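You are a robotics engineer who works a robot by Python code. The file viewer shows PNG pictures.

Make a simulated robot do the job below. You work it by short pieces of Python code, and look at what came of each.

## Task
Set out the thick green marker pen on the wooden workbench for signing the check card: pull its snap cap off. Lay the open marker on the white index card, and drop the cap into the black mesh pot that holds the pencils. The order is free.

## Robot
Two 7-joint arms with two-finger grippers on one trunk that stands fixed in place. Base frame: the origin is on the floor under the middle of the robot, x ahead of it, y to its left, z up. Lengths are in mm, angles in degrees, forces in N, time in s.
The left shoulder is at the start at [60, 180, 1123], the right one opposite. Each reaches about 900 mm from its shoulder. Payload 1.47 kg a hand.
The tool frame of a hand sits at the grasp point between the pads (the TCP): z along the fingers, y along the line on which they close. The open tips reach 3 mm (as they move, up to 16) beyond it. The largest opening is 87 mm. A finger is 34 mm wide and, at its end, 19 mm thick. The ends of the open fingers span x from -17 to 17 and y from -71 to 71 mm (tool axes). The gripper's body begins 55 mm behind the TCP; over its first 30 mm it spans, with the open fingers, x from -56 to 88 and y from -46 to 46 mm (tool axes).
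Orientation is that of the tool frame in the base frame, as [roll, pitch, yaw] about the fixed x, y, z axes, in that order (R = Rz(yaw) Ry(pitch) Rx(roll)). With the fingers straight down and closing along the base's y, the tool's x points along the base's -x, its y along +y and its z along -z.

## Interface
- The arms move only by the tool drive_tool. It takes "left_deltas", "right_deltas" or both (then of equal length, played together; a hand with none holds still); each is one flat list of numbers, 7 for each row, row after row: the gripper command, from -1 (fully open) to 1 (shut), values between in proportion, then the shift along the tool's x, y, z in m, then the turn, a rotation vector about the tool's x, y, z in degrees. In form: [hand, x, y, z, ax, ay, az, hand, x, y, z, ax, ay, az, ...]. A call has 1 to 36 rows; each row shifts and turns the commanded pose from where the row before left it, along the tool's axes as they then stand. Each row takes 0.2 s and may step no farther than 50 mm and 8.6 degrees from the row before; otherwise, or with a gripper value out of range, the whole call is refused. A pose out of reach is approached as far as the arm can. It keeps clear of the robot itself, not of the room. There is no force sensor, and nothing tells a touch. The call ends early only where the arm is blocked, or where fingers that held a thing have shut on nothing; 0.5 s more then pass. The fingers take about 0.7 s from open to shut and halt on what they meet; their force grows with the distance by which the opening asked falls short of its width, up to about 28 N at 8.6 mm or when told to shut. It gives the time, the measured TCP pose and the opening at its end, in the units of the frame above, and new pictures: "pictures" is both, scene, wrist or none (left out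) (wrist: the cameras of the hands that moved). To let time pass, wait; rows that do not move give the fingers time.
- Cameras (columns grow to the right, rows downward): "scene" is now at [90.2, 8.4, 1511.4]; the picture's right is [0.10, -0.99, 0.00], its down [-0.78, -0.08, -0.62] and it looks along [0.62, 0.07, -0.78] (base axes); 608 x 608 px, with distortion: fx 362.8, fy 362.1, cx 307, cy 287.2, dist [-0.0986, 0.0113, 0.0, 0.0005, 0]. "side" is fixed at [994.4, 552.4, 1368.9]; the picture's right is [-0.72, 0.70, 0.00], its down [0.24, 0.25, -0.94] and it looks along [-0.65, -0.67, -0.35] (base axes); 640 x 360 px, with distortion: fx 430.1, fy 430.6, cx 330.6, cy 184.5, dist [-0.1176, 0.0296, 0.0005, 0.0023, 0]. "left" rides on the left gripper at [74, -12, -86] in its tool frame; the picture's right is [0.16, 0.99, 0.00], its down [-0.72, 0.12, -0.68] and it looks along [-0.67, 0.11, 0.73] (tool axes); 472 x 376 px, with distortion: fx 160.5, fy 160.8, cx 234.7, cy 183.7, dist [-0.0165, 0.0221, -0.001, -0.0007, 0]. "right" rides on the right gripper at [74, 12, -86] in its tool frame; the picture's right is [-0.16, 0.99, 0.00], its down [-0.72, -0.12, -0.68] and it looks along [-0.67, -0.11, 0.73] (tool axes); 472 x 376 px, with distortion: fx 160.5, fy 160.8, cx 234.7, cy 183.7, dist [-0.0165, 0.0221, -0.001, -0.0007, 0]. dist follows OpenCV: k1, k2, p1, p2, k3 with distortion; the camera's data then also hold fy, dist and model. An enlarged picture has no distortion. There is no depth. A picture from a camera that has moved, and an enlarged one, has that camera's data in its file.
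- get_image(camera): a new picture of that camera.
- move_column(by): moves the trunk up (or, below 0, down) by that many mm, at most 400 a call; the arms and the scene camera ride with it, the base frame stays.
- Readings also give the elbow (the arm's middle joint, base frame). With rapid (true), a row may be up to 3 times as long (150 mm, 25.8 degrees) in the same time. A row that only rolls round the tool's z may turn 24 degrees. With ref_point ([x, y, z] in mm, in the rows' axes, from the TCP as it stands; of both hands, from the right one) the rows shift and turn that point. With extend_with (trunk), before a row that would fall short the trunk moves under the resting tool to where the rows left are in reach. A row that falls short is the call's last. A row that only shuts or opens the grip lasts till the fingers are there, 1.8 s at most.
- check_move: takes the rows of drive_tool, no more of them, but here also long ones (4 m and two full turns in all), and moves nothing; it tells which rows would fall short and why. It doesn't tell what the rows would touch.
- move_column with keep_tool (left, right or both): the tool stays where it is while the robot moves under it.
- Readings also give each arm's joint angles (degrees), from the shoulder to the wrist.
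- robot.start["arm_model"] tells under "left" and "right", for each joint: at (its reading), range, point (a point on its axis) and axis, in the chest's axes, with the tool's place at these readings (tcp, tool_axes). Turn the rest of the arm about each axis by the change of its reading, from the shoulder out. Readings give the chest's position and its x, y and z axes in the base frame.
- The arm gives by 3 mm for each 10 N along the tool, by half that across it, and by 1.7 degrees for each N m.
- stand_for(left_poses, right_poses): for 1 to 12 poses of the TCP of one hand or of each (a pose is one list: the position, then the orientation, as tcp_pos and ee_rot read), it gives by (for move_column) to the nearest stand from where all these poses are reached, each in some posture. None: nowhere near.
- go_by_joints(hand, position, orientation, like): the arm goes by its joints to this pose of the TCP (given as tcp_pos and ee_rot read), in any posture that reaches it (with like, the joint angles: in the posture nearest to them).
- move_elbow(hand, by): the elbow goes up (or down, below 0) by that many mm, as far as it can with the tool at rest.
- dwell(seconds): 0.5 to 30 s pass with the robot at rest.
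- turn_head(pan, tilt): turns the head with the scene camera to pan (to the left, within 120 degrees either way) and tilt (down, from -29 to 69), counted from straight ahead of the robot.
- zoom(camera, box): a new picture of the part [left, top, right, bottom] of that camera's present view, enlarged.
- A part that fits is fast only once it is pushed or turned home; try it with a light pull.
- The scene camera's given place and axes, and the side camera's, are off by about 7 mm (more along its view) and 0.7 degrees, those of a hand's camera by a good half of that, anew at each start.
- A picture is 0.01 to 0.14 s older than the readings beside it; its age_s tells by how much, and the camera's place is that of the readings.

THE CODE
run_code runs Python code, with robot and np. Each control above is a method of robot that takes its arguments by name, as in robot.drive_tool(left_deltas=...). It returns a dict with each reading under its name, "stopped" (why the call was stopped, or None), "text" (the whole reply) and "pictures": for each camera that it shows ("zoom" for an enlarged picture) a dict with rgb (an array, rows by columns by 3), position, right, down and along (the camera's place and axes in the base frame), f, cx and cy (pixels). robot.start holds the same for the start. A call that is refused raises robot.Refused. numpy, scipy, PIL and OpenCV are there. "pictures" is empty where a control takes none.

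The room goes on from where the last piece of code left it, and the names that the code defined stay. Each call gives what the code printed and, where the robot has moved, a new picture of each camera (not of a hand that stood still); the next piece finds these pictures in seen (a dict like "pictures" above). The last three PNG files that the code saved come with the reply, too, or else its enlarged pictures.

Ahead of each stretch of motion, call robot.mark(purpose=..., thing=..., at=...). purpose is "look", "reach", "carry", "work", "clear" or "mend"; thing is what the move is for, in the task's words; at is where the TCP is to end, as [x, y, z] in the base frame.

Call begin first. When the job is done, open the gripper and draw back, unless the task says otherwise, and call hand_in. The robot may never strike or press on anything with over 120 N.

Request:
begin()

```text
The code runs in /workdir/runs/start0.
t: 0.0
left_tcp_pos: [448.2, 246.4, 1270.6]
left_ee_rot: [180.0, 0.0, 180.0]
left_grip_width: 86.7
left_joint angles: [-0.2, 2.8, 8.2, 96.8, -20.3, 83.9, 11.2]
left_elbow: [116.6, 295.7, 1463.6]
right_tcp_pos: [446.1, -130.1, 1263.5]
right_ee_rot: [-179.9, 0.0, -180.0]
right_grip_width: 86.8
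right_joint angles: [-15.6, 7.7, 7.9, 98.9, -19.6, 82.2, 27.6]
right_elbow: [140.4, -274.6, 1466.8]
trunk travel left (down, up): [-122.0, 108.0]
chest position: [29.6, -0.2, 1123.0]
chest axes: [[1.0, -0.0002, 0.0], [0.0002, 1.0, 0.0], [0.0, 0.0, 1.0]]
head pan, tilt: [6.0, 51.5]
at 0 s; pictures: scene, right, left, side
```

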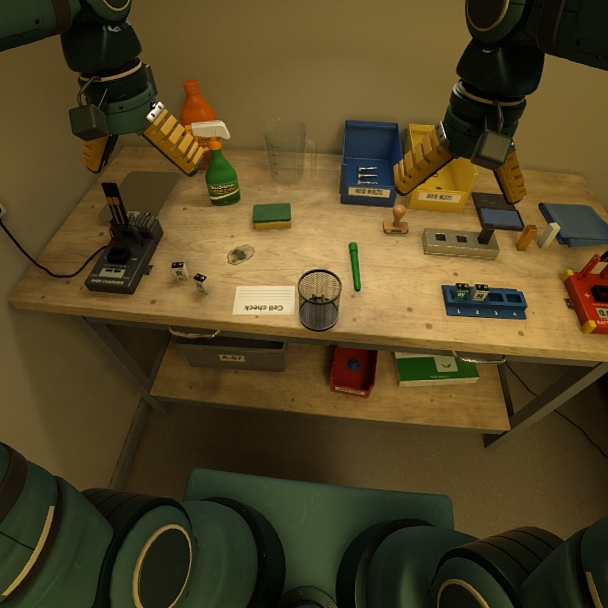

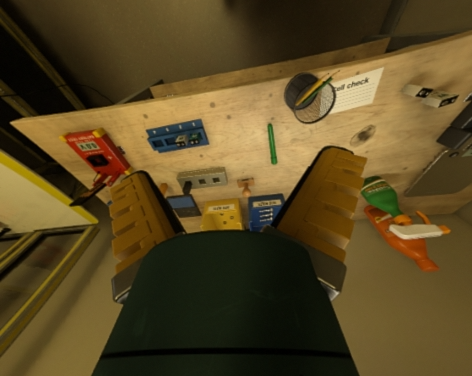

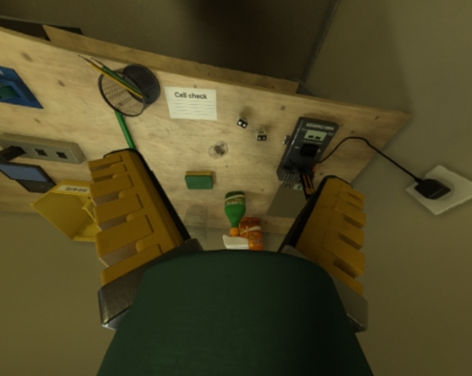

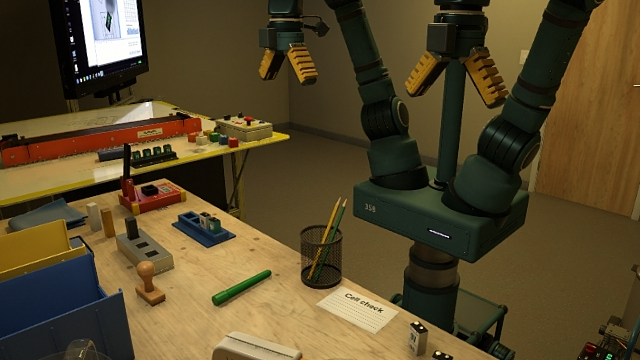

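```python
import cv2, json
from PIL import Image
print(robot.start.keys())
print(robot.start['arm_model'])
P0=robot.start['pictures']
for k,v in P0.items(): print(k,{a:b for a,b in v.items() if a!='rgb'})
z1=robot.zoom(camera='scene',box=[305,220,405,320])['pictures']['zoom']
z2=robot.zoom(camera='side',box=[190,240,290,330])['pictures']['zoom']
z3=robot.zoom(camera='right',box=[235,110,310,175])['pictures']['zoom']
for v in (z1,z2,z3): print({a:b for a,b in v.items() if a!='rgb'},v['rgb'].shape)
```

```text
dict_keys(['stopped', 'text', 't', 'left_tcp_pos', 'left_ee_rot', 'left_grip_width', 'left_joint angles', 'left_elbow', 'right_tcp_pos', 'right_ee_rot', 'right_grip_width', 'right_joint angles', 'right_elbow', 'trunk travel left (down, up)', 'chest position', 'chest axes', 'head pan, tilt', 'pictures', 'arm_model'])
{'left': {'at': [-0.16, 2.82, 8.21, 96.76, -20.34, 83.87, 11.18], 'range': [[-129.0, 129.0], [-84.0, 118.0], [-147.0, 147.0], [2.0, 147.0], [-164.0, 164.0], [-115.0, 115.0], [-172.0, 172.0]], 'point': [[30.0, 122.9, -155.6], [30.0, 179.7, 0.0], [35.4, 217.1, 102.5], [85.0, 298.6, 341.7], [196.1, 289.9, 365.3], [419.0, 245.9, 341.0], [419.0, 245.9, 271.0]], 'axis': [[0.0, 0.3429, 0.9394], [0.0028, 0.9394, -0.3429], [-0.0492, -0.3424, -0.9383], [0.1454, 0.927, -0.3459], [-0.9755, 0.1926, 0.1063], [0.1937, 0.9811, -0.0002], [-0.0004, 0.0003, 1.0]], 'slides': [False, False, False, False, False, False, False], 'tcp': [419.0, 245.9, 148.6], 'tool_axes': [[-1.0, -0.0001, -0.0004], [-0.0001, 1.0, -0.0003], [0.0004, -0.0003, -1.0]]}, 'right': {'at': [-15.57, 7.73, 7.86, 98.89, -19.58, 82.22, 27.63], 'range': [[-129.0, 129.0], [-84.0, 118.0], [-147.0, 147.0], [2.0, 147.0], [-164.0, 164.0], [-115.0, 115.0], [-172.0, 172.0]], 'point': [[30.0, -122.9, -155.6], [30.0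, -179.7, 0.0], [44.1, -213.1, 103.0], [111.3, -275.4, 343.7], [215.7, -234.9, 364.2], [416.3, -130.0, 333.3], [416.3, -130.0, 263.3]], 'axis': [[0.0, 0.3429, -0.9394], [-0.2685, 0.9049, 0.3303], [0.1295, -0.3059, 0.9432], [-0.3965, 0.8559, 0.332], [0.8779, 0.4592, -0.1354], [-0.4635, 0.8861, 0.0], [0.0, 0.0, -1.0]], 'slides': [False, False, False, False, False, False, False], 'tcp': [416.3, -130.0, 140.8], 'tool_axes': [[-1.0, 0.0003, 0.0], [0.0003, 1.0, 0.0], [0.0, 0.0, -1.0]]}}
scene {'position': array([  90.2,    8.4, 1511.4]), 'right': array([ 0.1048, -0.9945,  0.    ]), 'down': array([-0.7781, -0.082 , -0.6227]), 'along': array([ 0.6193,  0.0652, -0.7824]), 'f': 362.8, 'cx': 307.0, 'cy': 287.2, 'fy': 362.1, 'dist': array([-0.0986,  0.0113,  0.    ,  0.0005,  0.    ]), 'model': 'radial', 'age_s': 0.107}
right {'position': array([ 373.7, -116.8, 1350.6]), 'right': array([1.601e-01, 9.871e-01, 4.000e-04]), 'down': array([ 0.7237, -0.1177,  0.6799]), 'along': array([ 0.6712, -0.1085, -0.7333]), 'f': 160.5, 'cx': 234.7, 'cy': 183.7, 'fy': 160.8, 'dist': array([-0.0165,  0.0221, -0.001 , -0.0007,  0.    ]), 'model': 'radial', 'age_s': 0.126}
left {'position': array([ 375.6,  233.5, 1356.2]), 'right': array([-0.1571,  0.9876, -0.0018]), 'down': array([0.7234, 0.1164, 0.6805]), 'along': array([ 0.6723,  0.1057, -0.7328]), 'f': 160.5, 'cx': 234.7, 'cy': 183.7, 'fy': 160.8, 'dist': array([-0.0165,  0.0221, -0.001 , -0.0007,  0.    ]), 'model': 'radial', 'age_s': 0.114}
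side {'position': array([ 994.4,  552.4, 1368.9]), 'right': array([-0.7188,  0.6952,  0.    ]), 'down': array([ 0.2437,  0.252 , -0.9365]), 'along': array([-0.6511, -0.6732, -0.3506]), 'f': 430.1, 'cx': 330.6, 'cy': 184.5, 'fy': 430.6, 'dist': array([-0.1176,  0.0296,  0.0005,  0.0023,  0.    ]), 'model': 'radial', 'age_s': 0.123}
{'position': array([  90.2,    8.4, 1511.4]), 'right': array([ 0.1048, -0.9945,  0.    ]), 'down': array([-0.7781, -0.082 , -0.6227]), 'along': array([ 0.6193,  0.0652, -0.7824]), 'f': 2179.0, 'cx': 12.7, 'cy': 408.7, 'age_s': 0.107} (608, 608, 3)
{'position': array([ 994.4,  552.4, 1368.9]), 'right': array([-0.7188,  0.6952,  0.    ]), 'down': array([ 0.2437,  0.252 , -0.9365]), 'along': array([-0.6511, -0.6732, -0.3506]), 'f': 1644.5, 'cx': 674.6, 'cy': -212.7, 'age_s': 0.123} (358, 640, 3)
{'position': array([ 373.7, -116.8, 1350.6]), 'right': array([1.601e-01, 9.871e-01, 4.000e-04]), 'down': array([ 0.7237, -0.1177,  0.6799]), 'along': array([ 0.6712, -0.1085, -0.7333]), 'f': 928.1, 'cx': 16.4, 'cy': 426.2, 'age_s': 0.126} (376, 472, 3)
at 0 s; pictures: 002_zoom.png, 003_zoom.png, 004_zoom.png
```

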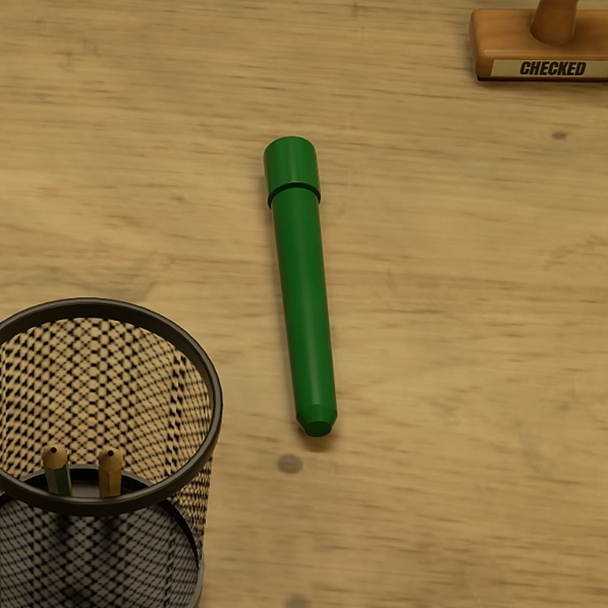

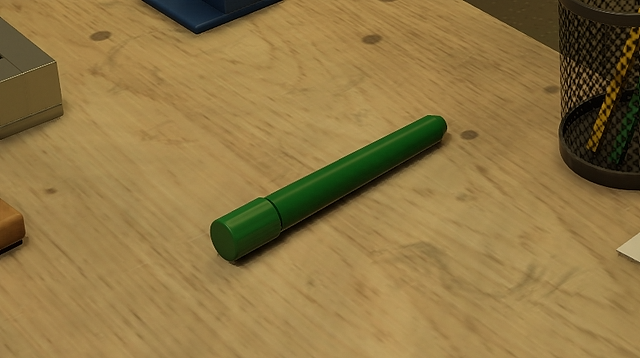

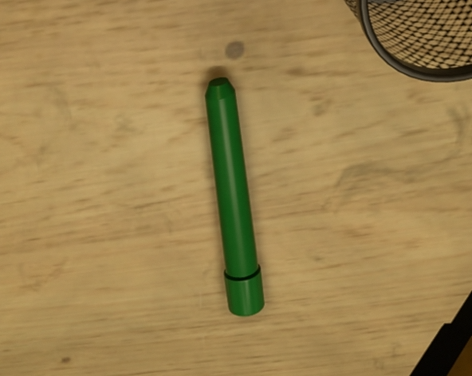

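```python
from scipy.spatial.transform import Rotation as Rot
def ray(c,u,v):
    fy=c.get('fy',c['f'])
    if 'dist' in c:
        K=np.array([[c['f'],0,c['cx']],[0,fy,c['cy']],[0,0,1]])
        x,y=cv2.undistortPoints(np.array([[[u,v]]],float),K,np.array(c['dist'],float))[0,0]
    else: x,y=(u-c['cx'])/c['f'],(v-c['cy'])/fy
    d=c['along']+x*c['right']+y*c['down']
    return np.array(c['position'],float),d/np.linalg.norm(d)
def tri(*obs):
    A=np.zeros((3,3));b=np.zeros(3);rs=[]
    for c,u,v in obs:
        o,d=ray(c,u,v);M=np.eye(3)-np.outer(d,d);A+=M;b+=M@o;rs.append((o,M))
    p=np.linalg.solve(A,b)
    return p.round(1),[round(float(np.linalg.norm(M@(p-o))),1) for o,M in rs]
def onz(c,u,v,z):
    o,d=ray(c,u,v);return (o+d*(z-o[2])/d[2]).round(1)
def proj(c,p):
    d=np.array(p)-c['position'];x=d@c['right']/(d@c['along']);y=d@c['down']/(d@c['along'])
    if 'dist' in c:
        k1,k2,p1,p2,k3=c['dist'];r=x*x+y*y;s=1+k1*r+k2*r*r
        x,y=x*s+2*p1*x*y+p2*(r+2*x*x),y*s+p1*(r+2*y*y)+2*p2*x*y
    return np.array([c['cx']+c['f']*x,c['cy']+c.get('fy',c['f'])*y])
print('knot',tri((z1,290,463),(z2,470,134.5),(z3,235,49)))
print('knot2',tri((z1,559,135),(z2,51,190),(z3,66,360)))
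print('tail',tri((z1,318,428),(z2,442,125),(z3,218.5,82)))
print('capend',tri((z1,289,153),(z2,223,241),(z3,246,305)))
print('capmouth',tri((z1,294.5,200),(z2,270,216),(z3,243,269)))
z4=robot.zoom(camera='scene',box=[220,235,360,345])['pictures']['zoom']
z5=robot.zoom(camera='side',box=[270,185,430,345])['pictures']['zoom']
z6=robot.zoom(camera='left',box=[75,35,235,135])['pictures']['zoom']
```

```text
knot (array([559.6, -42. , 903.3]), [2.6, 4.9, 2.4])
knot2 (array([ 736.7, -144.8,  901.9]), [3.1, 5.0, 2.0])
tail (array([571.1, -50.8, 910. ]), [2.6, 4.4, 1.9])
capend (array([703.8, -37. , 912.8]), [2.8, 4.4, 1.7])
capmouth (array([678.5, -39.2, 912.9]), [2.4, 4.1, 1.8])
at 0 s; pictures: 005_zoom.png, 006_zoom.png, 007_zoom.png
```

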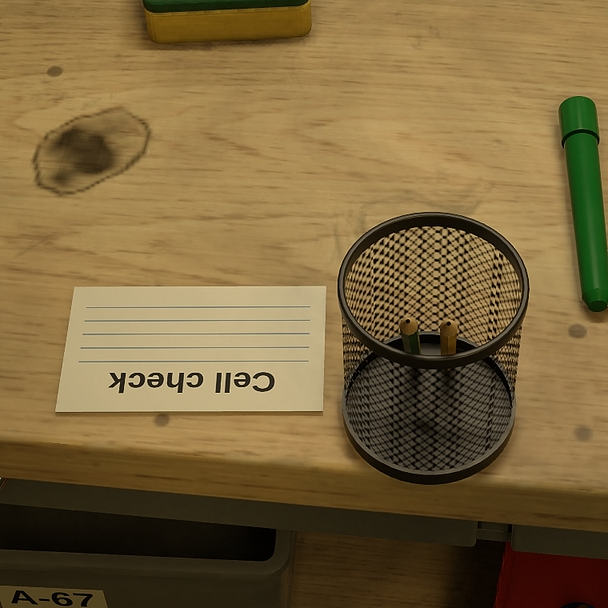

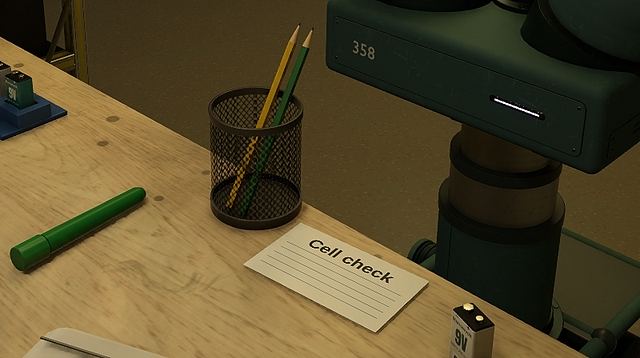

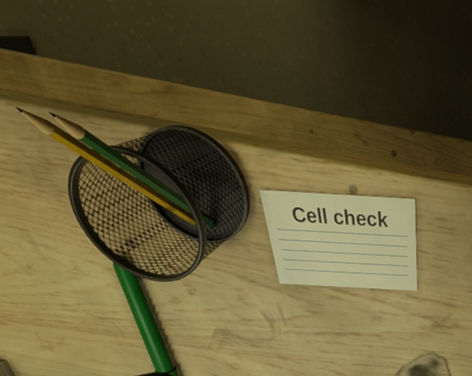

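```python
z7=robot.zoom(camera='right',box=[260,55,395,155])['pictures']['zoom']
print('c near right',tri((z4,323,410),(z5,301,222.5),(z6,260,190)))
print('c near left',tri((z4,55,411),(z5,428,282),(z6,415,198)))
print('c far left',tri((z4,74.5,287),(z5,375.5,332),(z6,417,290.5)))
print('c far right',tri((z4,326,286),(z5,244,264.5),(z6,279.5,283.5)))
print('ytip',tri((z4,449,323),(z5,300,23),(z6,15,107)))
print('gtip',tri((z4,408,321),(z5,313,27),(z6,49,111)))
for c,p in ((z4,(434,290)),(z4,(428,412))):
    print(onz(c,*p,1003),onz(c,*p,905))
print('rim',tri((z4,434,290),(z5,256,109.5),(z6,137,213)))
print('bottom',tri((z4,428,412),(z5,256,205),(z6,196,182)))
```

```text
c near right (array([497.4,  74.7, 905.5]), [2.6, 4.4, 2.4])
c near left (array([483.3, 199.9, 905.4]), [1.6, 4.9, 3.5])
c far left (array([558. , 208.3, 905.8]), [1.5, 3.6, 2.3])
c far right (array([572.2,  82.9, 905.3]), [2.6, 3.2, 0.9])
ytip (array([ 439.3,   14.7, 1056.8]), [4.5, 4.6, 2.6])
gtip (array([ 438.4,   30. , 1056.9]), [4.2, 4.8, 2.5])
[ 495.9   27.9 1003. ] [574.1  31.7 905. ]
[ 434.8   25.2 1003. ] [501.2  28.4 905. ]
rim (array([501.3,  24. , 996.7]), [4.2, 4.7, 3.1])
bottom (array([502.2,  24.2, 902.7]), [4.3, 4.9, 3.9])
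at 0 s; pictures: 008_zoom.png
```

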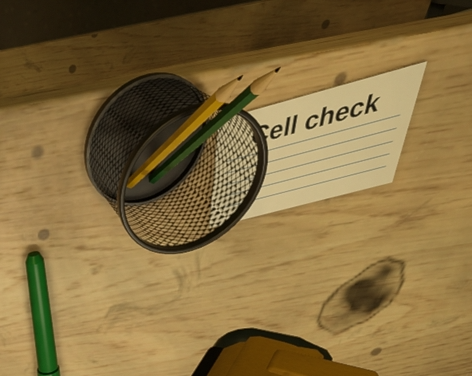

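```python
from scipy.optimize import least_squares
def Rm(rpy): return Rot.from_euler('xyz',rpy,degrees=True).as_matrix()
S=robot.start
def tag(c,name,r=None):
    c['name']=name
    c['Rt']=Rm(r[name+'_ee_rot']) if name in('left','right') else np.eye(3)
    return c
for c,n in ((z1,'scene'),(z4,'scene'),(z2,'side'),(z5,'side'),(z3,'right'),(z7,'right'),(z6,'left')): tag(c,n,S)
for n in P0: tag(P0[n],n,S)
OBS={'knot':[(z1,290,463),(z2,470,134.5),(z3,235,49)],
'knot2':[(z1,559,135),(z2,51,190),(z3,66,360)],
'knot3':[(z4,583,433),(z2,372,39),(z7,37.5,152)],
'knot4':[(z4,162,420),(z6,353.5,189),(z7,341,78)],
'tail':[(z1,318,428),(z2,442,125),(z3,218.5,82)],
'capend':[(z1,289,153),(z2,223,241),(z3,246,305)],
'cnr':[(z4,323,410),(z5,301,222.5),(z6,260,190)],
'cnl':[(z4,55,411),(z5,428,282),(z6,415,198),(z7,427,60.5)],
'cfl':[(z4,74.5,287),(z5,375.5,332),(z6,417,290.5),(z7,392.5,181.5)],
'cfr':[(z4,326,286),(z5,244,264.5),(z6,279.5,283.5)],
'ytip':[(z4,449,323),(z5,300,23),(z6,15,107),(z7,243,75)],
'gtip':[(z4,408,321),(z5,313,27),(z6,49,111),(z7,280,68)]}
names=['scene','side','left','right']
def corr(c,E):
    e=E[c['name']];Rt=c['Rt'];dR=Rot.from_rotvec(Rt@np.radians(e[3:])).as_matrix()
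    d={k:v for k,v in c.items()}
    d['position']=c['position']+Rt@e[:3]
    for k in('right','down','along'): d[k]=dR@c[k]
    return d
def bundle(OBS):
    keys=list(OBS);x0=np.concatenate([np.zeros(24)]+[tri(*OBS[k])[0] for k in keys])
    def res(x):
        E={n:x[6*i:6*i+6] for i,n in enumerate(names)};r=[]
        for n in names:
            s=1 if n in('scene','side') else .55
            r+=list(E[n][:3]/(4.5*s))+list(E[n][3:]/(.42*s))
        for j,k in enumerate(keys):
            p=x[24+3*j:27+3*j]
            for c,u,v in OBS[k]:
                dist=np.linalg.norm(p-c['position'])
                r+=list((proj(corr(c,E),p)-[u,v])/max(.7,c['f']*0.5/dist))
        return np.array(r)
    s=least_squares(res,x0);x=s.x;cov=np.linalg.inv(s.jac.T@s.jac)
    E={n:x[6*i:6*i+6] for i,n in enumerate(names)}
    PT={k:x[24+3*j:27+3*j] for j,k in enumerate(keys)}
    print('cost',s.cost)
    for n in names: print(n,E[n].round(2))
    for j,k in enumerate(keys): print(k,PT[k].round(1),np.sqrt(np.diag(cov)[24+3*j:27+3*j]).round(1))
    return E,PT
E,PT=bundle(OBS)
c=corr(z1,E)
for a,b in (((264,156),(316,152)),((268,200),(321,195)),((281,300),(327,296)),((294,410),(336,405))):
    print(np.linalg.norm(onz(c,*a,912)-onz(c,*b,912)))
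print('batteries',onz(corr(P0['scene'],E),203,291,903),onz(corr(P0['scene'],E),182,278,903))
print(robot.stand_for(left_poses=[[615,-46,921,180,0,186],[580,100,1080,180,0,96],[525,165,921,180,0,96]],right_poses=[[446,-200,1263,180,0,180],[590,10,1078,180,-45,-84],[510,25,1030,180,0,-130]])['text'])
print(Rm([180,-45,-84]).round(2),Rm([180,45,-84]).round(2))
```

```text
cost 9341.176539202552
scene [47.57 26.95 14.06 -1.36 -0.9   4.26]
side [ -42.38 -137.77   54.2     4.74    2.31   -8.74]
left [ -2.21  -1.27 -31.32   0.08   0.18  -1.39]
right [ -4.66  66.06 -37.11   1.21  -1.74  -3.84]
knot [ 528.6   17.4 1032.4] [1.9 1.9 2.8]
knot2 [ 669.7  -55.3 1042.4] [2.4 2.2 2.8]
knot3 [ 495.5  -10.2 1036.5] [1.9 2.  2.9]
knot4 [ 465.2  167.5 1021.5] [1.9 1.9 2.9]
tail [ 538.    10.9 1038.6] [2.  1.9 2.8]
capend [ 647.2   24.6 1044.2] [2.2 2.  2.7]
cnr [ 474.3  109.6 1028.8] [1.9 1.8 2.8]
cnl [ 461.4  209.6 1021.8] [1.9 1.9 2.8]
cfl [ 522.5  216.8 1024.4] [1.9 1.9 2.8]
cfr [ 536.6  116.  1028.5] [2.  1.8 2.8]
ytip [ 430.1   58.8 1151.2] [1.7 1.7 2.2]
gtip [ 429.3   70.8 1150.7] [1.7 1.7 2.2]
21.47207488809595
21.567568244936655
17.898603297464273
15.848343762046548
batteries [584.6 332.  903. ] [610.9 392.5 903. ]
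by: 0.0
[[ 0.07 -0.99  0.07]
 [-0.7  -0.1  -0.7 ]
 [ 0.71  0.   -0.71]] [[ 0.07 -0.99 -0.07]
 [-0.7  -0.1   0.7 ]
 [-0.71  0.   -0.71]]
at 0 s; pictures: scene, side
```

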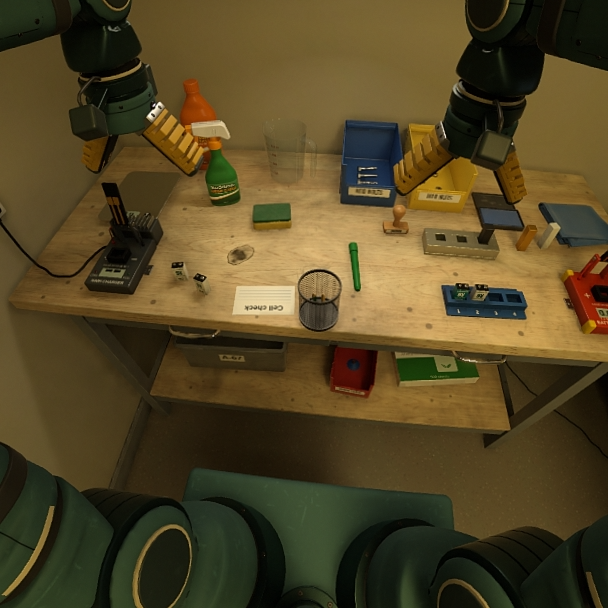

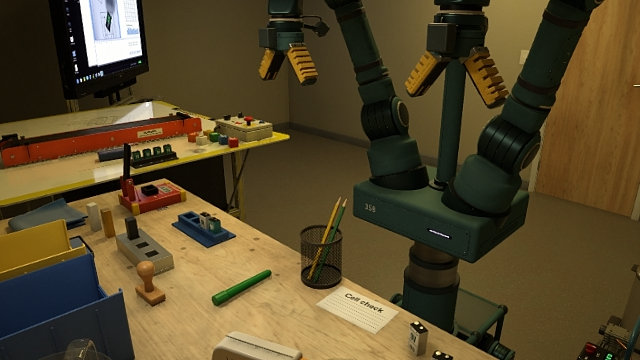

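```python
for k in OBS: print(k,tri(*OBS[k]))
OBS['knot3']=[(z4,583,433),(z7,37.5,152)]
E,PT=bundle(OBS)
c=corr(z1,E)
for a,b in (((264,156),(316,152)),((268,200),(321,195)),((281,300),(327,296)),((294,410),(336,405))):
    print(np.linalg.norm(onz(c,*a,912)-onz(c,*b,912)))
print('batteries',onz(corr(P0['scene'],E),203,291,903),onz(corr(P0['scene'],E),182,278,903))
```

```text
knot (array([559.6, -42. , 903.3]), [2.6, 4.9, 2.4])
knot2 (array([ 736.7, -144.8,  901.9]), [3.1, 5.0, 2.0])
knot3 (array([523.4, -68.1, 916.1]), [36.9, 71.2, 35.7])
knot4 (array([483.5, 151.7, 905.7]), [0.8, 1.2, 1.4])
tail (array([571.1, -50.8, 910. ]), [2.6, 4.4, 1.9])
capend (array([703.8, -37. , 912.8]), [2.8, 4.4, 1.7])
cnr (array([497.4,  74.7, 905.5]), [2.6, 4.4, 2.4])
cnl (array([483.2, 200.6, 906.7]), [1.0, 5.5, 3.2, 2.2])
cfl (array([557.9, 208.9, 906.9]), [1.7, 4.0, 1.9, 1.8])
cfr (array([572.2,  82.9, 905.3]), [2.6, 3.2, 0.9])
ytip (array([ 439.1,   15.9, 1057.8]), [3.5, 5.6, 2.8, 2.1])
gtip (array([ 438.5,   31.1, 1057.9]), [3.4, 5.5, 2.8, 1.9])
cost 12.046593271151005
scene [-2.55 -2.93  7.05  0.29  0.03  0.03]
side [-1.28 -0.33  0.77  0.11  0.26 -0.46]
left [-2.47 -0.56  3.12 -0.01  0.02 -0.01]
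right [ 1.33  1.55 -0.8   0.05 -0.16 -0.17]
knot [555.9 -39.6 908. ] [2.1 2.1 3.2]
knot2 [ 731.4 -141.7  907.5] [2.6 2.5 3.3]
knot3 [496.8 -43.9 907.4] [2.1 2.1 3.5]
knot4 [483.3 152.5 908.5] [2.  2.  3.1]
tail [567.3 -48.4 914.7] [2.1 2.1 3.1]
capend [699.5 -34.7 917.7] [2.4 2.2 3.1]
cnr [495.3  78.1 910.7] [2.  2.  3.1]
cnl [481.6 202.5 910.5] [2. 2. 3.]
cfl [555.9 210.6 910.9] [2.1 2.  3. ]
cfr [569.4  86.  910.4] [2.1 2.  3.1]
ytip [ 437.6   18.6 1060.9] [1.8 1.8 2.4]
gtip [ 437.2   33.7 1060.7] [1.8 1.8 2.4]
20.632013958894085
20.836986346398568
17.300289014926896
15.280052355931259
batteries [541.  283.8 903. ] [572.2 342.2 903. ]
at 0 s; pictures: none, as the robot has not moved
```

```python
from scipy.interpolate import CubicSpline, PchipInterpolator
from scipy.spatial.transform import Slerp
last=S
def pose(h,r=None):
    r=r or last
    return np.array(r[h+'_tcp_pos'],float),Rm(r[h+'_ee_rot'])
def gc(w): return float(np.clip(1-2*w/87,-1,1))
def bez(P,s):
    P=[np.array(p,float) for p in P]
    while len(P)>1: P=[a*(1-s)+b*s for a,b in zip(P[:-1],P[1:])]
    return P[0]
def sm(t):
    t=np.clip(t,0,1);return 0.35*t+0.65*t*t*(3-2*t)
def path(h,ctrl,R1,n,g0,g1=None,rw=(0,1),pw=(0,1),start=None):
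    p0,R0=start or pose(h);g1=g0 if g1 is None else g1
    sl=Slerp([0,1],Rot.from_matrix([R0,R1]));out=[]
    for i in range(1,n+1):
        t=i/n
        out.append((bez([p0]+list(ctrl),sm((t-pw[0])/(pw[1]-pw[0]))),sl(float(np.clip(sm((t-rw[0])/(rw[1]-rw[0])),0,1))).as_matrix(),g0 if t<.3 else g1))
    return out
def rows(h,seq,start=None):
    p,R=start or pose(h);out=[];mx=[0,0]
    for q,Q,g in seq:
        d=R.T@(q-p)/1000;a=Rot.from_matrix(R.T@Q).as_rotvec(degrees=True)
        mx=[max(mx[0],np.linalg.norm(d)*1000),max(mx[1],np.linalg.norm(a))]
        out+=[float(g)]+[float(x) for x in d]+[float(x) for x in a];p,R=q,Q
    print(h,len(seq),'rows, max step',np.round(mx,1))
    return out
ax=PT['capend']-PT['tail'];yaw=np.degrees(np.arctan2(ax[1],ax[0]));ax/=np.linalg.norm(ax)
G=PT['tail']+46*ax;print(G,yaw)
RG=Rm([180,0,180+yaw])
seq=path('left',[[600,120,1230],[G[0],G[1],1130],[G[0],G[1],985]],RG,16,-1,gc(48))
L=rows('left',seq)
print(robot.check_move(left_deltas=L)['text'])
```

```text
[613.04530858 -43.64180886 915.77961019] 5.913266578689707
left 16 rows, max step [39.7  0.5]
every row is in reach
at 0 s; pictures: scene, side
```

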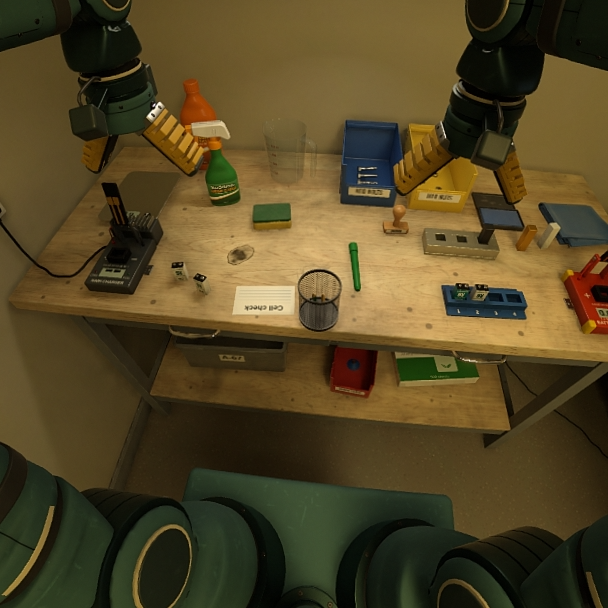

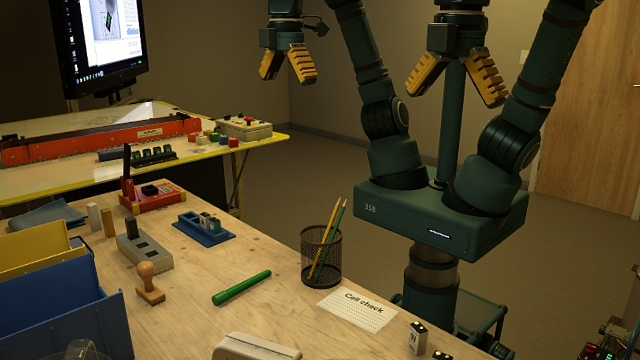

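```python
robot.mark(purpose='reach',thing='green marker pen',at=[float(G[0]),float(G[1]),985])
last=robot.drive_tool(left_deltas=L,pictures='both');print(last['text'])
r1=last
a1=tag(robot.zoom(camera='left',box=[160,70,310,260])['pictures']['zoom'],'left',last)
a2=tag(robot.zoom(camera='side',box=[180,190,330,320])['pictures']['zoom'],'side',last)
a3=tag(robot.zoom(camera='scene',box=[295,190,415,310])['pictures']['zoom'],'scene',last)
```

```text
t: 3.8
left_tcp_pos: [613.8, -43.7, 986.5]
left_ee_rot: [-179.8, 0.0, -174.3]
left_grip_width: 49.2
left_joint angles: [-17.8, 56.4, 8.0, 75.4, -29.0, 60.1, 45.7]
left_elbow: [365.8, 140.9, 1316.8]
right_tcp_pos: [445.9, -130.1, 1263.7]
right_ee_rot: [-179.9, 0.0, -180.0]
right_grip_width: 86.8
right_joint angles: [-15.6, 7.7, 7.9, 98.9, -19.6, 82.2, 27.6]
right_elbow: [140.4, -274.6, 1466.8]
left joints allow a turn about the tool's z of: [230.0, -150.0]
trunk travel left (down, up): [-122.0, 108.0]
chest position: [29.4, -0.2, 1122.8]
chest axes: [[1.0, 0.0, 0.0002], [0.0, 1.0, 0.0], [-0.0002, 0.0, 1.0]]
head pan, tilt: [6.0, 51.5]
at 4 s; pictures: scene, left, side, 014_zoom.png, 015_zoom.png, 016_zoom.png
```

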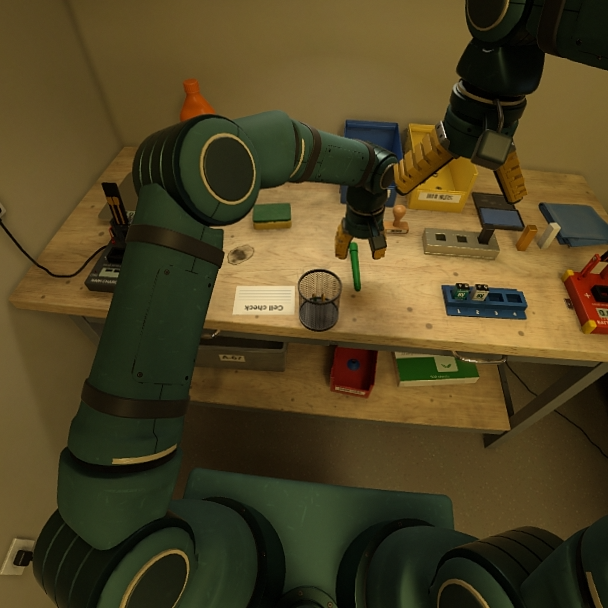

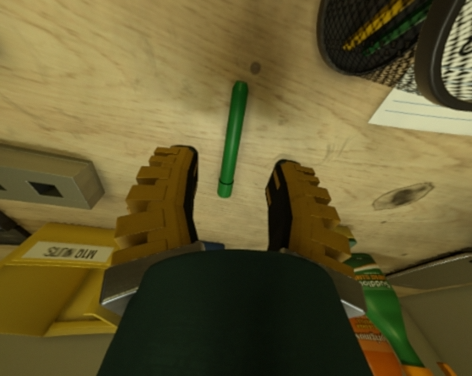

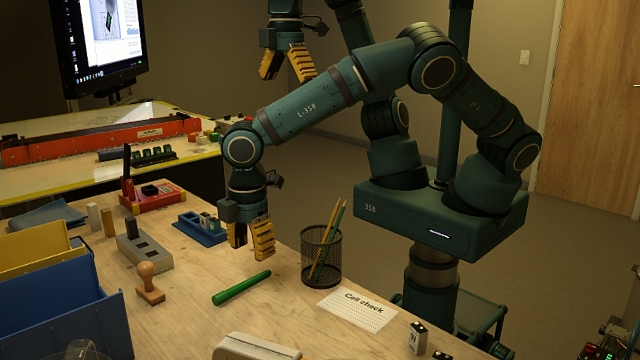

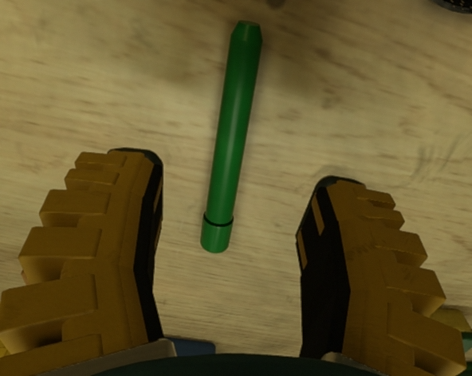

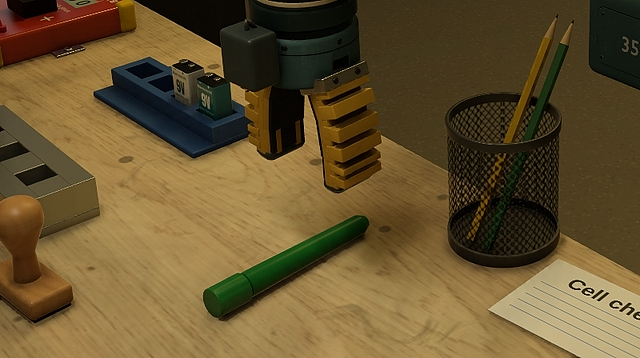

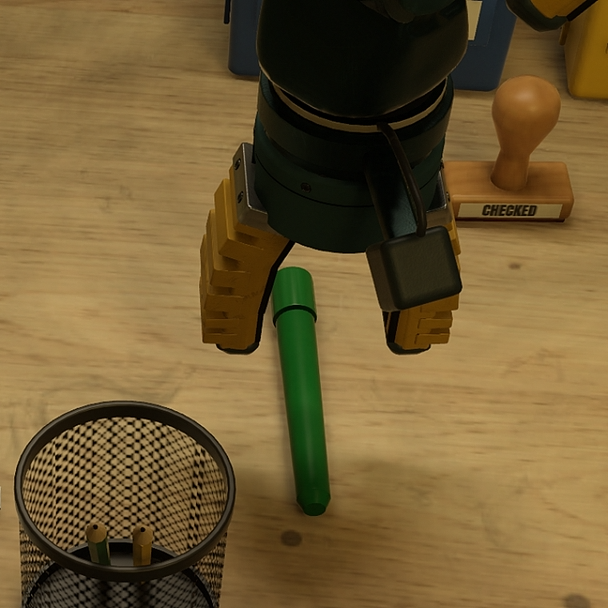

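```python
a4=tag(robot.zoom(camera='side',box=[215,225,305,285])['pictures']['zoom'],'side',last)
a5=tag(robot.zoom(camera='left',box=[190,50,300,130])['pictures']['zoom'],'left',last)
a6=tag(robot.zoom(camera='right',box=[235,105,345,205])['pictures']['zoom'],'right',last)
a0=tag(r1['pictures']['left'],'left',r1)
p,R=pose('left')
for nm,c in (('a1',a1),('a3',a3),('a4',a4),('a6',a6)):
    print(nm,[proj(corr(c,E),p+R@np.array([x,y,12])).round(0).tolist() for y in(-24.6,24.6) for x in(-10,10)])
```

```text
a1 [[173.0, 206.0], [174.0, 162.0], [294.0, 221.0], [310.0, 181.0]]
a3 [[377.0, 313.0], [382.0, 349.0], [259.0, 314.0], [262.0, 349.0]]
a4 [[186.0, 162.0], [236.0, 138.0], [289.0, 214.0], [339.0, 189.0]]
a6 [[146.0, 187.0], [143.0, 164.0], [215.0, 172.0], [213.0, 148.0]]
at 4 s; pictures: 018_zoom.png, 019_zoom.png, 020_zoom.png
```

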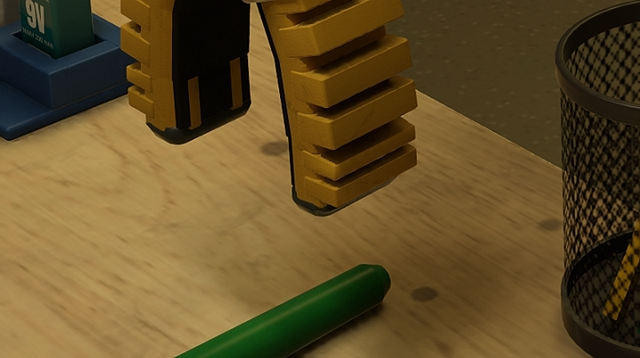

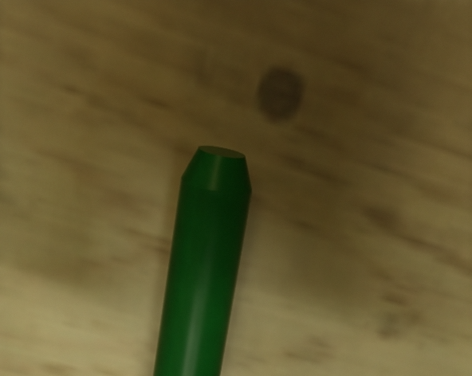

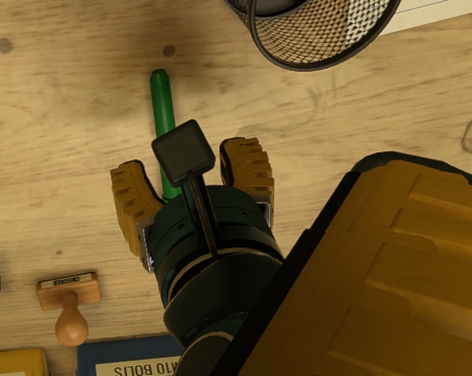

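```python
OBS['knot']+=[(a5,280.5,93.5),(a4,424,294),(a3,291,538),(a6,169,50.5)]
OBS['tail']+=[(a5,222,151.5)]
OBS['cfr']+=[(a0,368.5,123)]
OBS['capend']+=[(a1,214.5,243)]
# points fixed in the left tool: name -> (pose, prior, sigma)
FIX={'tipR':(pose('left',r1),[0,-25.5,12],[1.5,1.5,2]),'tipL':(pose('left',r1),[0,25.5,12],[1.5,1.5,2])}
OBS['tipR']=[(a4,213,127),(a1,162,190),(a3,386,325)]
OBS['tipL']=[(a3,259,325),(a1,305,209),(a4,330,190)]
def bundle(OBS,FIX={}):
    keys=list(OBS);x0=np.concatenate([np.zeros(24)]+[tri(*OBS[k])[0] for k in keys])
    def res(x):
        E={n:x[6*i:6*i+6] for i,n in enumerate(names)};r=[]
        for n in names:
            s=1 if n in('scene','side') else .55
            r+=list(E[n][:3]/(4.5*s))+list(E[n][3:]/(.42*s))
        zs=[]
        for j,k in enumerate(keys):
            p=x[24+3*j:27+3*j]
            if k.startswith('knot'): zs.append(p[2])
            if k in('cnr','cnl','cfl','cfr'): zs.append(p[2]-1)
            if k in FIX:
                (o,R),m,sg=FIX[k];r+=list((R.T@(p-o)-m)/sg)
            for c,u,v in OBS[k]:
                dist=np.linalg.norm(p-c['position'])
                r+=list((proj(corr(c,E),p)-[u,v])/max(.7,c['f']*(1.5 if k in FIX else 0.6)/dist))
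        r+=list((np.array(zs)-np.mean(zs))/.5)
        return np.array(r)
    s=least_squares(res,x0,loss='soft_l1',f_scale=2);x=s.x;cov=np.linalg.inv(s.jac.T@s.jac)
    E={n:x[6*i:6*i+6] for i,n in enumerate(names)}
    PT={k:x[24+3*j:27+3*j] for j,k in enumerate(keys)}
    print('cost',s.cost)
    for n in names: print(n,E[n].round(2))
    for j,k in enumerate(keys): print(k,PT[k].round(1),np.sqrt(np.diag(cov)[24+3*j:27+3*j]).round(1),tri(*[(corr(c,E),u,v) for c,u,v in OBS[k]])[1])
    return E,PT
E,PT=bundle(OBS,FIX)
p,R=pose('left')
for k in('tail','capend','tipR','tipL','knot'): print(k,(R.T@(PT[k]-p)).round(1))
```

```text
cost 18.699387779255673
scene [-4.62 -2.05  6.19  0.06 -0.02  0.12]
side [ 3.36  4.01 -0.51 -0.    0.1  -0.49]
left [-1.93  0.59  5.9   0.06 -0.09 -0.16]
right [ 0.94  1.05  0.43  0.25 -0.22 -0.25]
knot [558.2 -40.8 903.1] [1.1 1.1 1.6] [0.2, 0.3, 0.2, 0.2, 0.3, 0.1, 0.3]
knot2 [ 734.9 -143.4  903.4] [1.3 1.3 1.6] [0.2, 0.4, 0.2]
knot3 [498.1 -45.2 903.5] [1.2 1.2 1.6] [0.1, 0.1]
knot4 [484.5 152.7 903.3] [1.3 1.3 1.6] [0.3, 0.2, 0.2]
tail [569.6 -49.6 909.8] [1.1 1.1 1.6] [0.2, 0.6, 0.3, 0.1]
capend [702.7 -35.6 913.1] [1.2 1.1 1.6] [0.3, 0.2, 0.2, 0.2]
cnr [496.9  77.8 904.8] [1.3 1.2 1.6] [0.3, 0.2, 0.4]
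cnl [482.8 203.2 904.6] [1.3 1.3 1.6] [0.3, 0.7, 0.5, 0.2]
cfl [557.8 211.5 904.9] [1.3 1.3 1.6] [0.4, 0.2, 0.3, 0.1]
cfr [571.7  86.  904.8] [1.2 1.2 1.5] [0.3, 0.6, 0.4, 0.3]
ytip [ 438.6   18.3 1056.8] [1.1 1.2 1.5] [0.1, 0.2, 0.3, 0.2]
gtip [ 438.1   33.5 1056.6] [1.2 1.2 1.4] [0.1, 0.2, 0.3, 0.3]
tipR [616.3 -70.5 976.2] [1.1 1.2 1.5] [0.5, 0.8, 0.3]
tipL [611.2 -17.7 974.9] [1.1 1.1 1.5] [1.7, 0.4, 1.7]
tail [44.6 -1.2 76.7]
capend [-89.2  -0.5  73.4]
tipR [  0.2 -26.9  10.4]
tipL [ 0.  26.2 11.5]
knot [55.   8.7 83.4]
at 4 s; pictures: none, as the robot has not moved
```

```python
ax=PT['capend']-PT['tail'];yaw=np.degrees(np.arctan2(ax[1],ax[0]));ax/=np.linalg.norm(ax)
G=PT['tail']+41*ax;G[2]=921.0;RG=Rm([180,0,180+yaw]);print(G,yaw)
seq=path('left',[[G[0],G[1],945],G],RG,6,gc(48))+[(G,RG,1)]
robot.mark(purpose='reach',thing='green marker pen',at=G.tolist())
last=robot.drive_tool(left_deltas=rows('left',seq),pictures='both');print(last['text'])
r2=last
b1=tag(robot.zoom(camera='left',box=[160,70,310,260])['pictures']['zoom'],'left',last)
b2=tag(robot.zoom(camera='side',box=[195,245,305,315])['pictures']['zoom'],'side',last)
b3=tag(robot.zoom(camera='scene',box=[315,230,395,310])['pictures']['zoom'],'scene',last)
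```

```text
[610.31848039 -45.32799943 921.        ] 6.008324413691458
left 7 rows, max step [14.9  0.1]
t: 6.5
left_tcp_pos: [610.4, -46.0, 923.4]
left_ee_rot: [179.8, 0.0, -173.8]
left_grip_width: 0.0
left_joint angles: [-17.4, 61.6, 5.7, 76.7, -30.3, 53.5, 47.4]
left_elbow: [380.7, 130.3, 1290.9]
right_tcp_pos: [445.6, -130.1, 1263.7]
right_ee_rot: [-179.9, 0.0, -180.0]
right_grip_width: 86.8
right_joint angles: [-15.6, 7.7, 7.9, 98.9, -19.6, 82.2, 27.6]
right_elbow: [140.4, -274.6, 1466.8]
left joints allow a turn about the tool's z of: [240.0, -150.0]
trunk travel left (down, up): [-122.0, 108.0]
chest position: [29.2, -0.2, 1122.9]
chest axes: [[1.0, 0.0, 0.0004], [0.0, 1.0, 0.0], [-0.0004, 0.0, 1.0]]
head pan, tilt: [6.0, 51.5]
at 6 s; pictures: scene, left, side, 022_zoom.png, 023_zoom.png, 024_zoom.png
```

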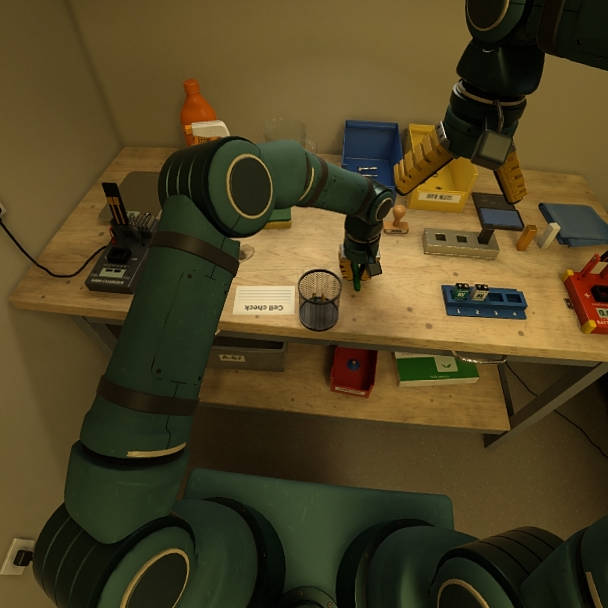

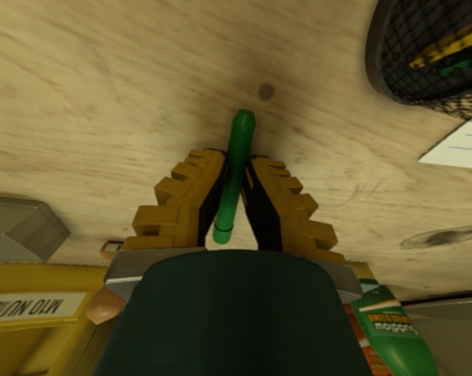

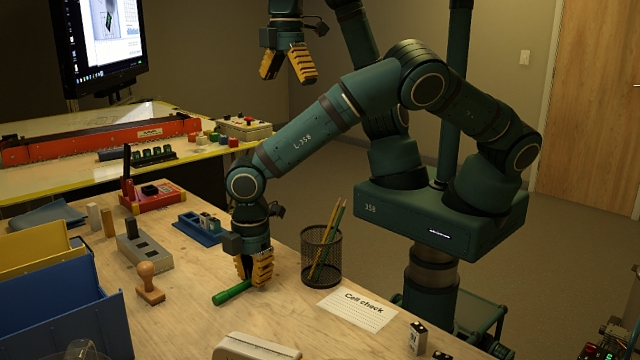

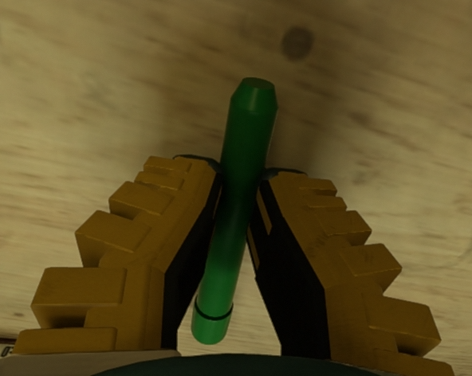

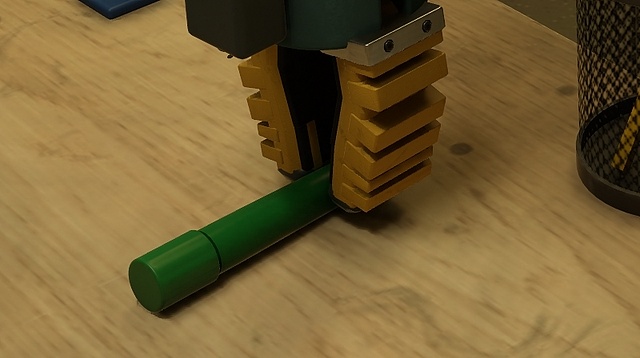

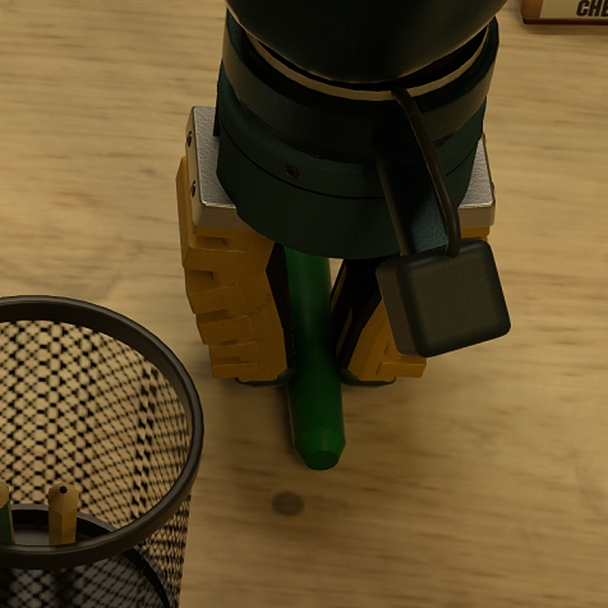

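```python
r=robot.get_image(camera='right');print(r['text'], {k:v for k,v in r.items() if 'grip' in k})
b4=tag(robot.zoom(camera='side',box=[225,255,290,300])['pictures']['zoom'],'side',last)
b5=tag(robot.zoom(camera='left',box=[195,125,285,195])['pictures']['zoom'],'left',last)
r=robot.zoom(camera='right',box=[245,115,310,170]);b6=tag(r['pictures']['zoom'],'right',last);print(r['text'])
```

```text
taken {}
6.83 times; it has an f, cx and cy of its own
at 6 s; pictures: 027_zoom.png, 028_zoom.png, 029_zoom.png
```

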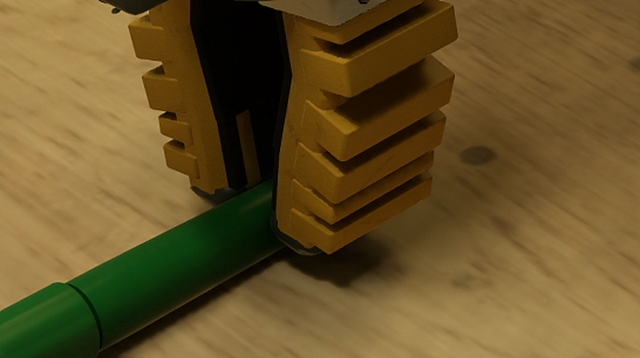

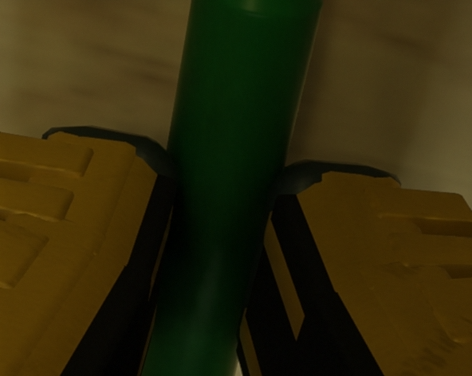

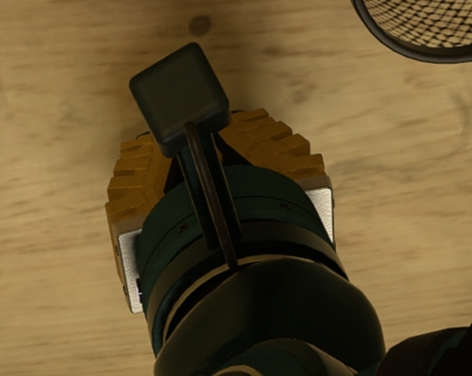

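```python
p,R=pose('left')
def overlay(c,pts,name,scale=2,lines=[]):
    im=cv2.resize(np.ascontiguousarray(c['rgb']),None,fx=scale,fy=scale,interpolation=cv2.INTER_CUBIC)
    im=(255*(im/255.)**0.6).astype(np.uint8);cc=corr(c,E)
    for q,t in pts:
        u=(proj(cc,q)*scale).astype(int);cv2.circle(im,tuple(u.tolist()),2,(255,0,0),-1)
        if t: cv2.putText(im,t,(int(u[0])+4,int(u[1])),0,.45,(255,255,255),1)
    Image.fromarray(im).save(name)
pts=[(p+R@np.array([x,y,z]),str(z) if x<0 else '') for x in(-13,13) for y in(-8.6,8.6) for z in(0,5,10,15,20)]
overlay(b4,pts,'o1.png');overlay(b5,pts,'o2.png');overlay(b3,pts,'o3.png')
for k,o in (('tail',[(b1,258,81),(b3,322,460)]),('cap',[(b2,146,285),(b1,208.5,333)])):
    q,e=tri(*[(corr(c,E),u,v) for c,u,v in o]);print(k,q,e,(R.T@(q-p)).round(1))
```

```text
tail [568.1 -50.  910.5] [0.8, 0.8] [42.5  0.5 12.9]
cap [702.6 -35.4 913.9] [0.5, 0.5] [-92.8   0.5   9.5]
at 6 s; pictures: o1.png, o2.png, o3.png
```

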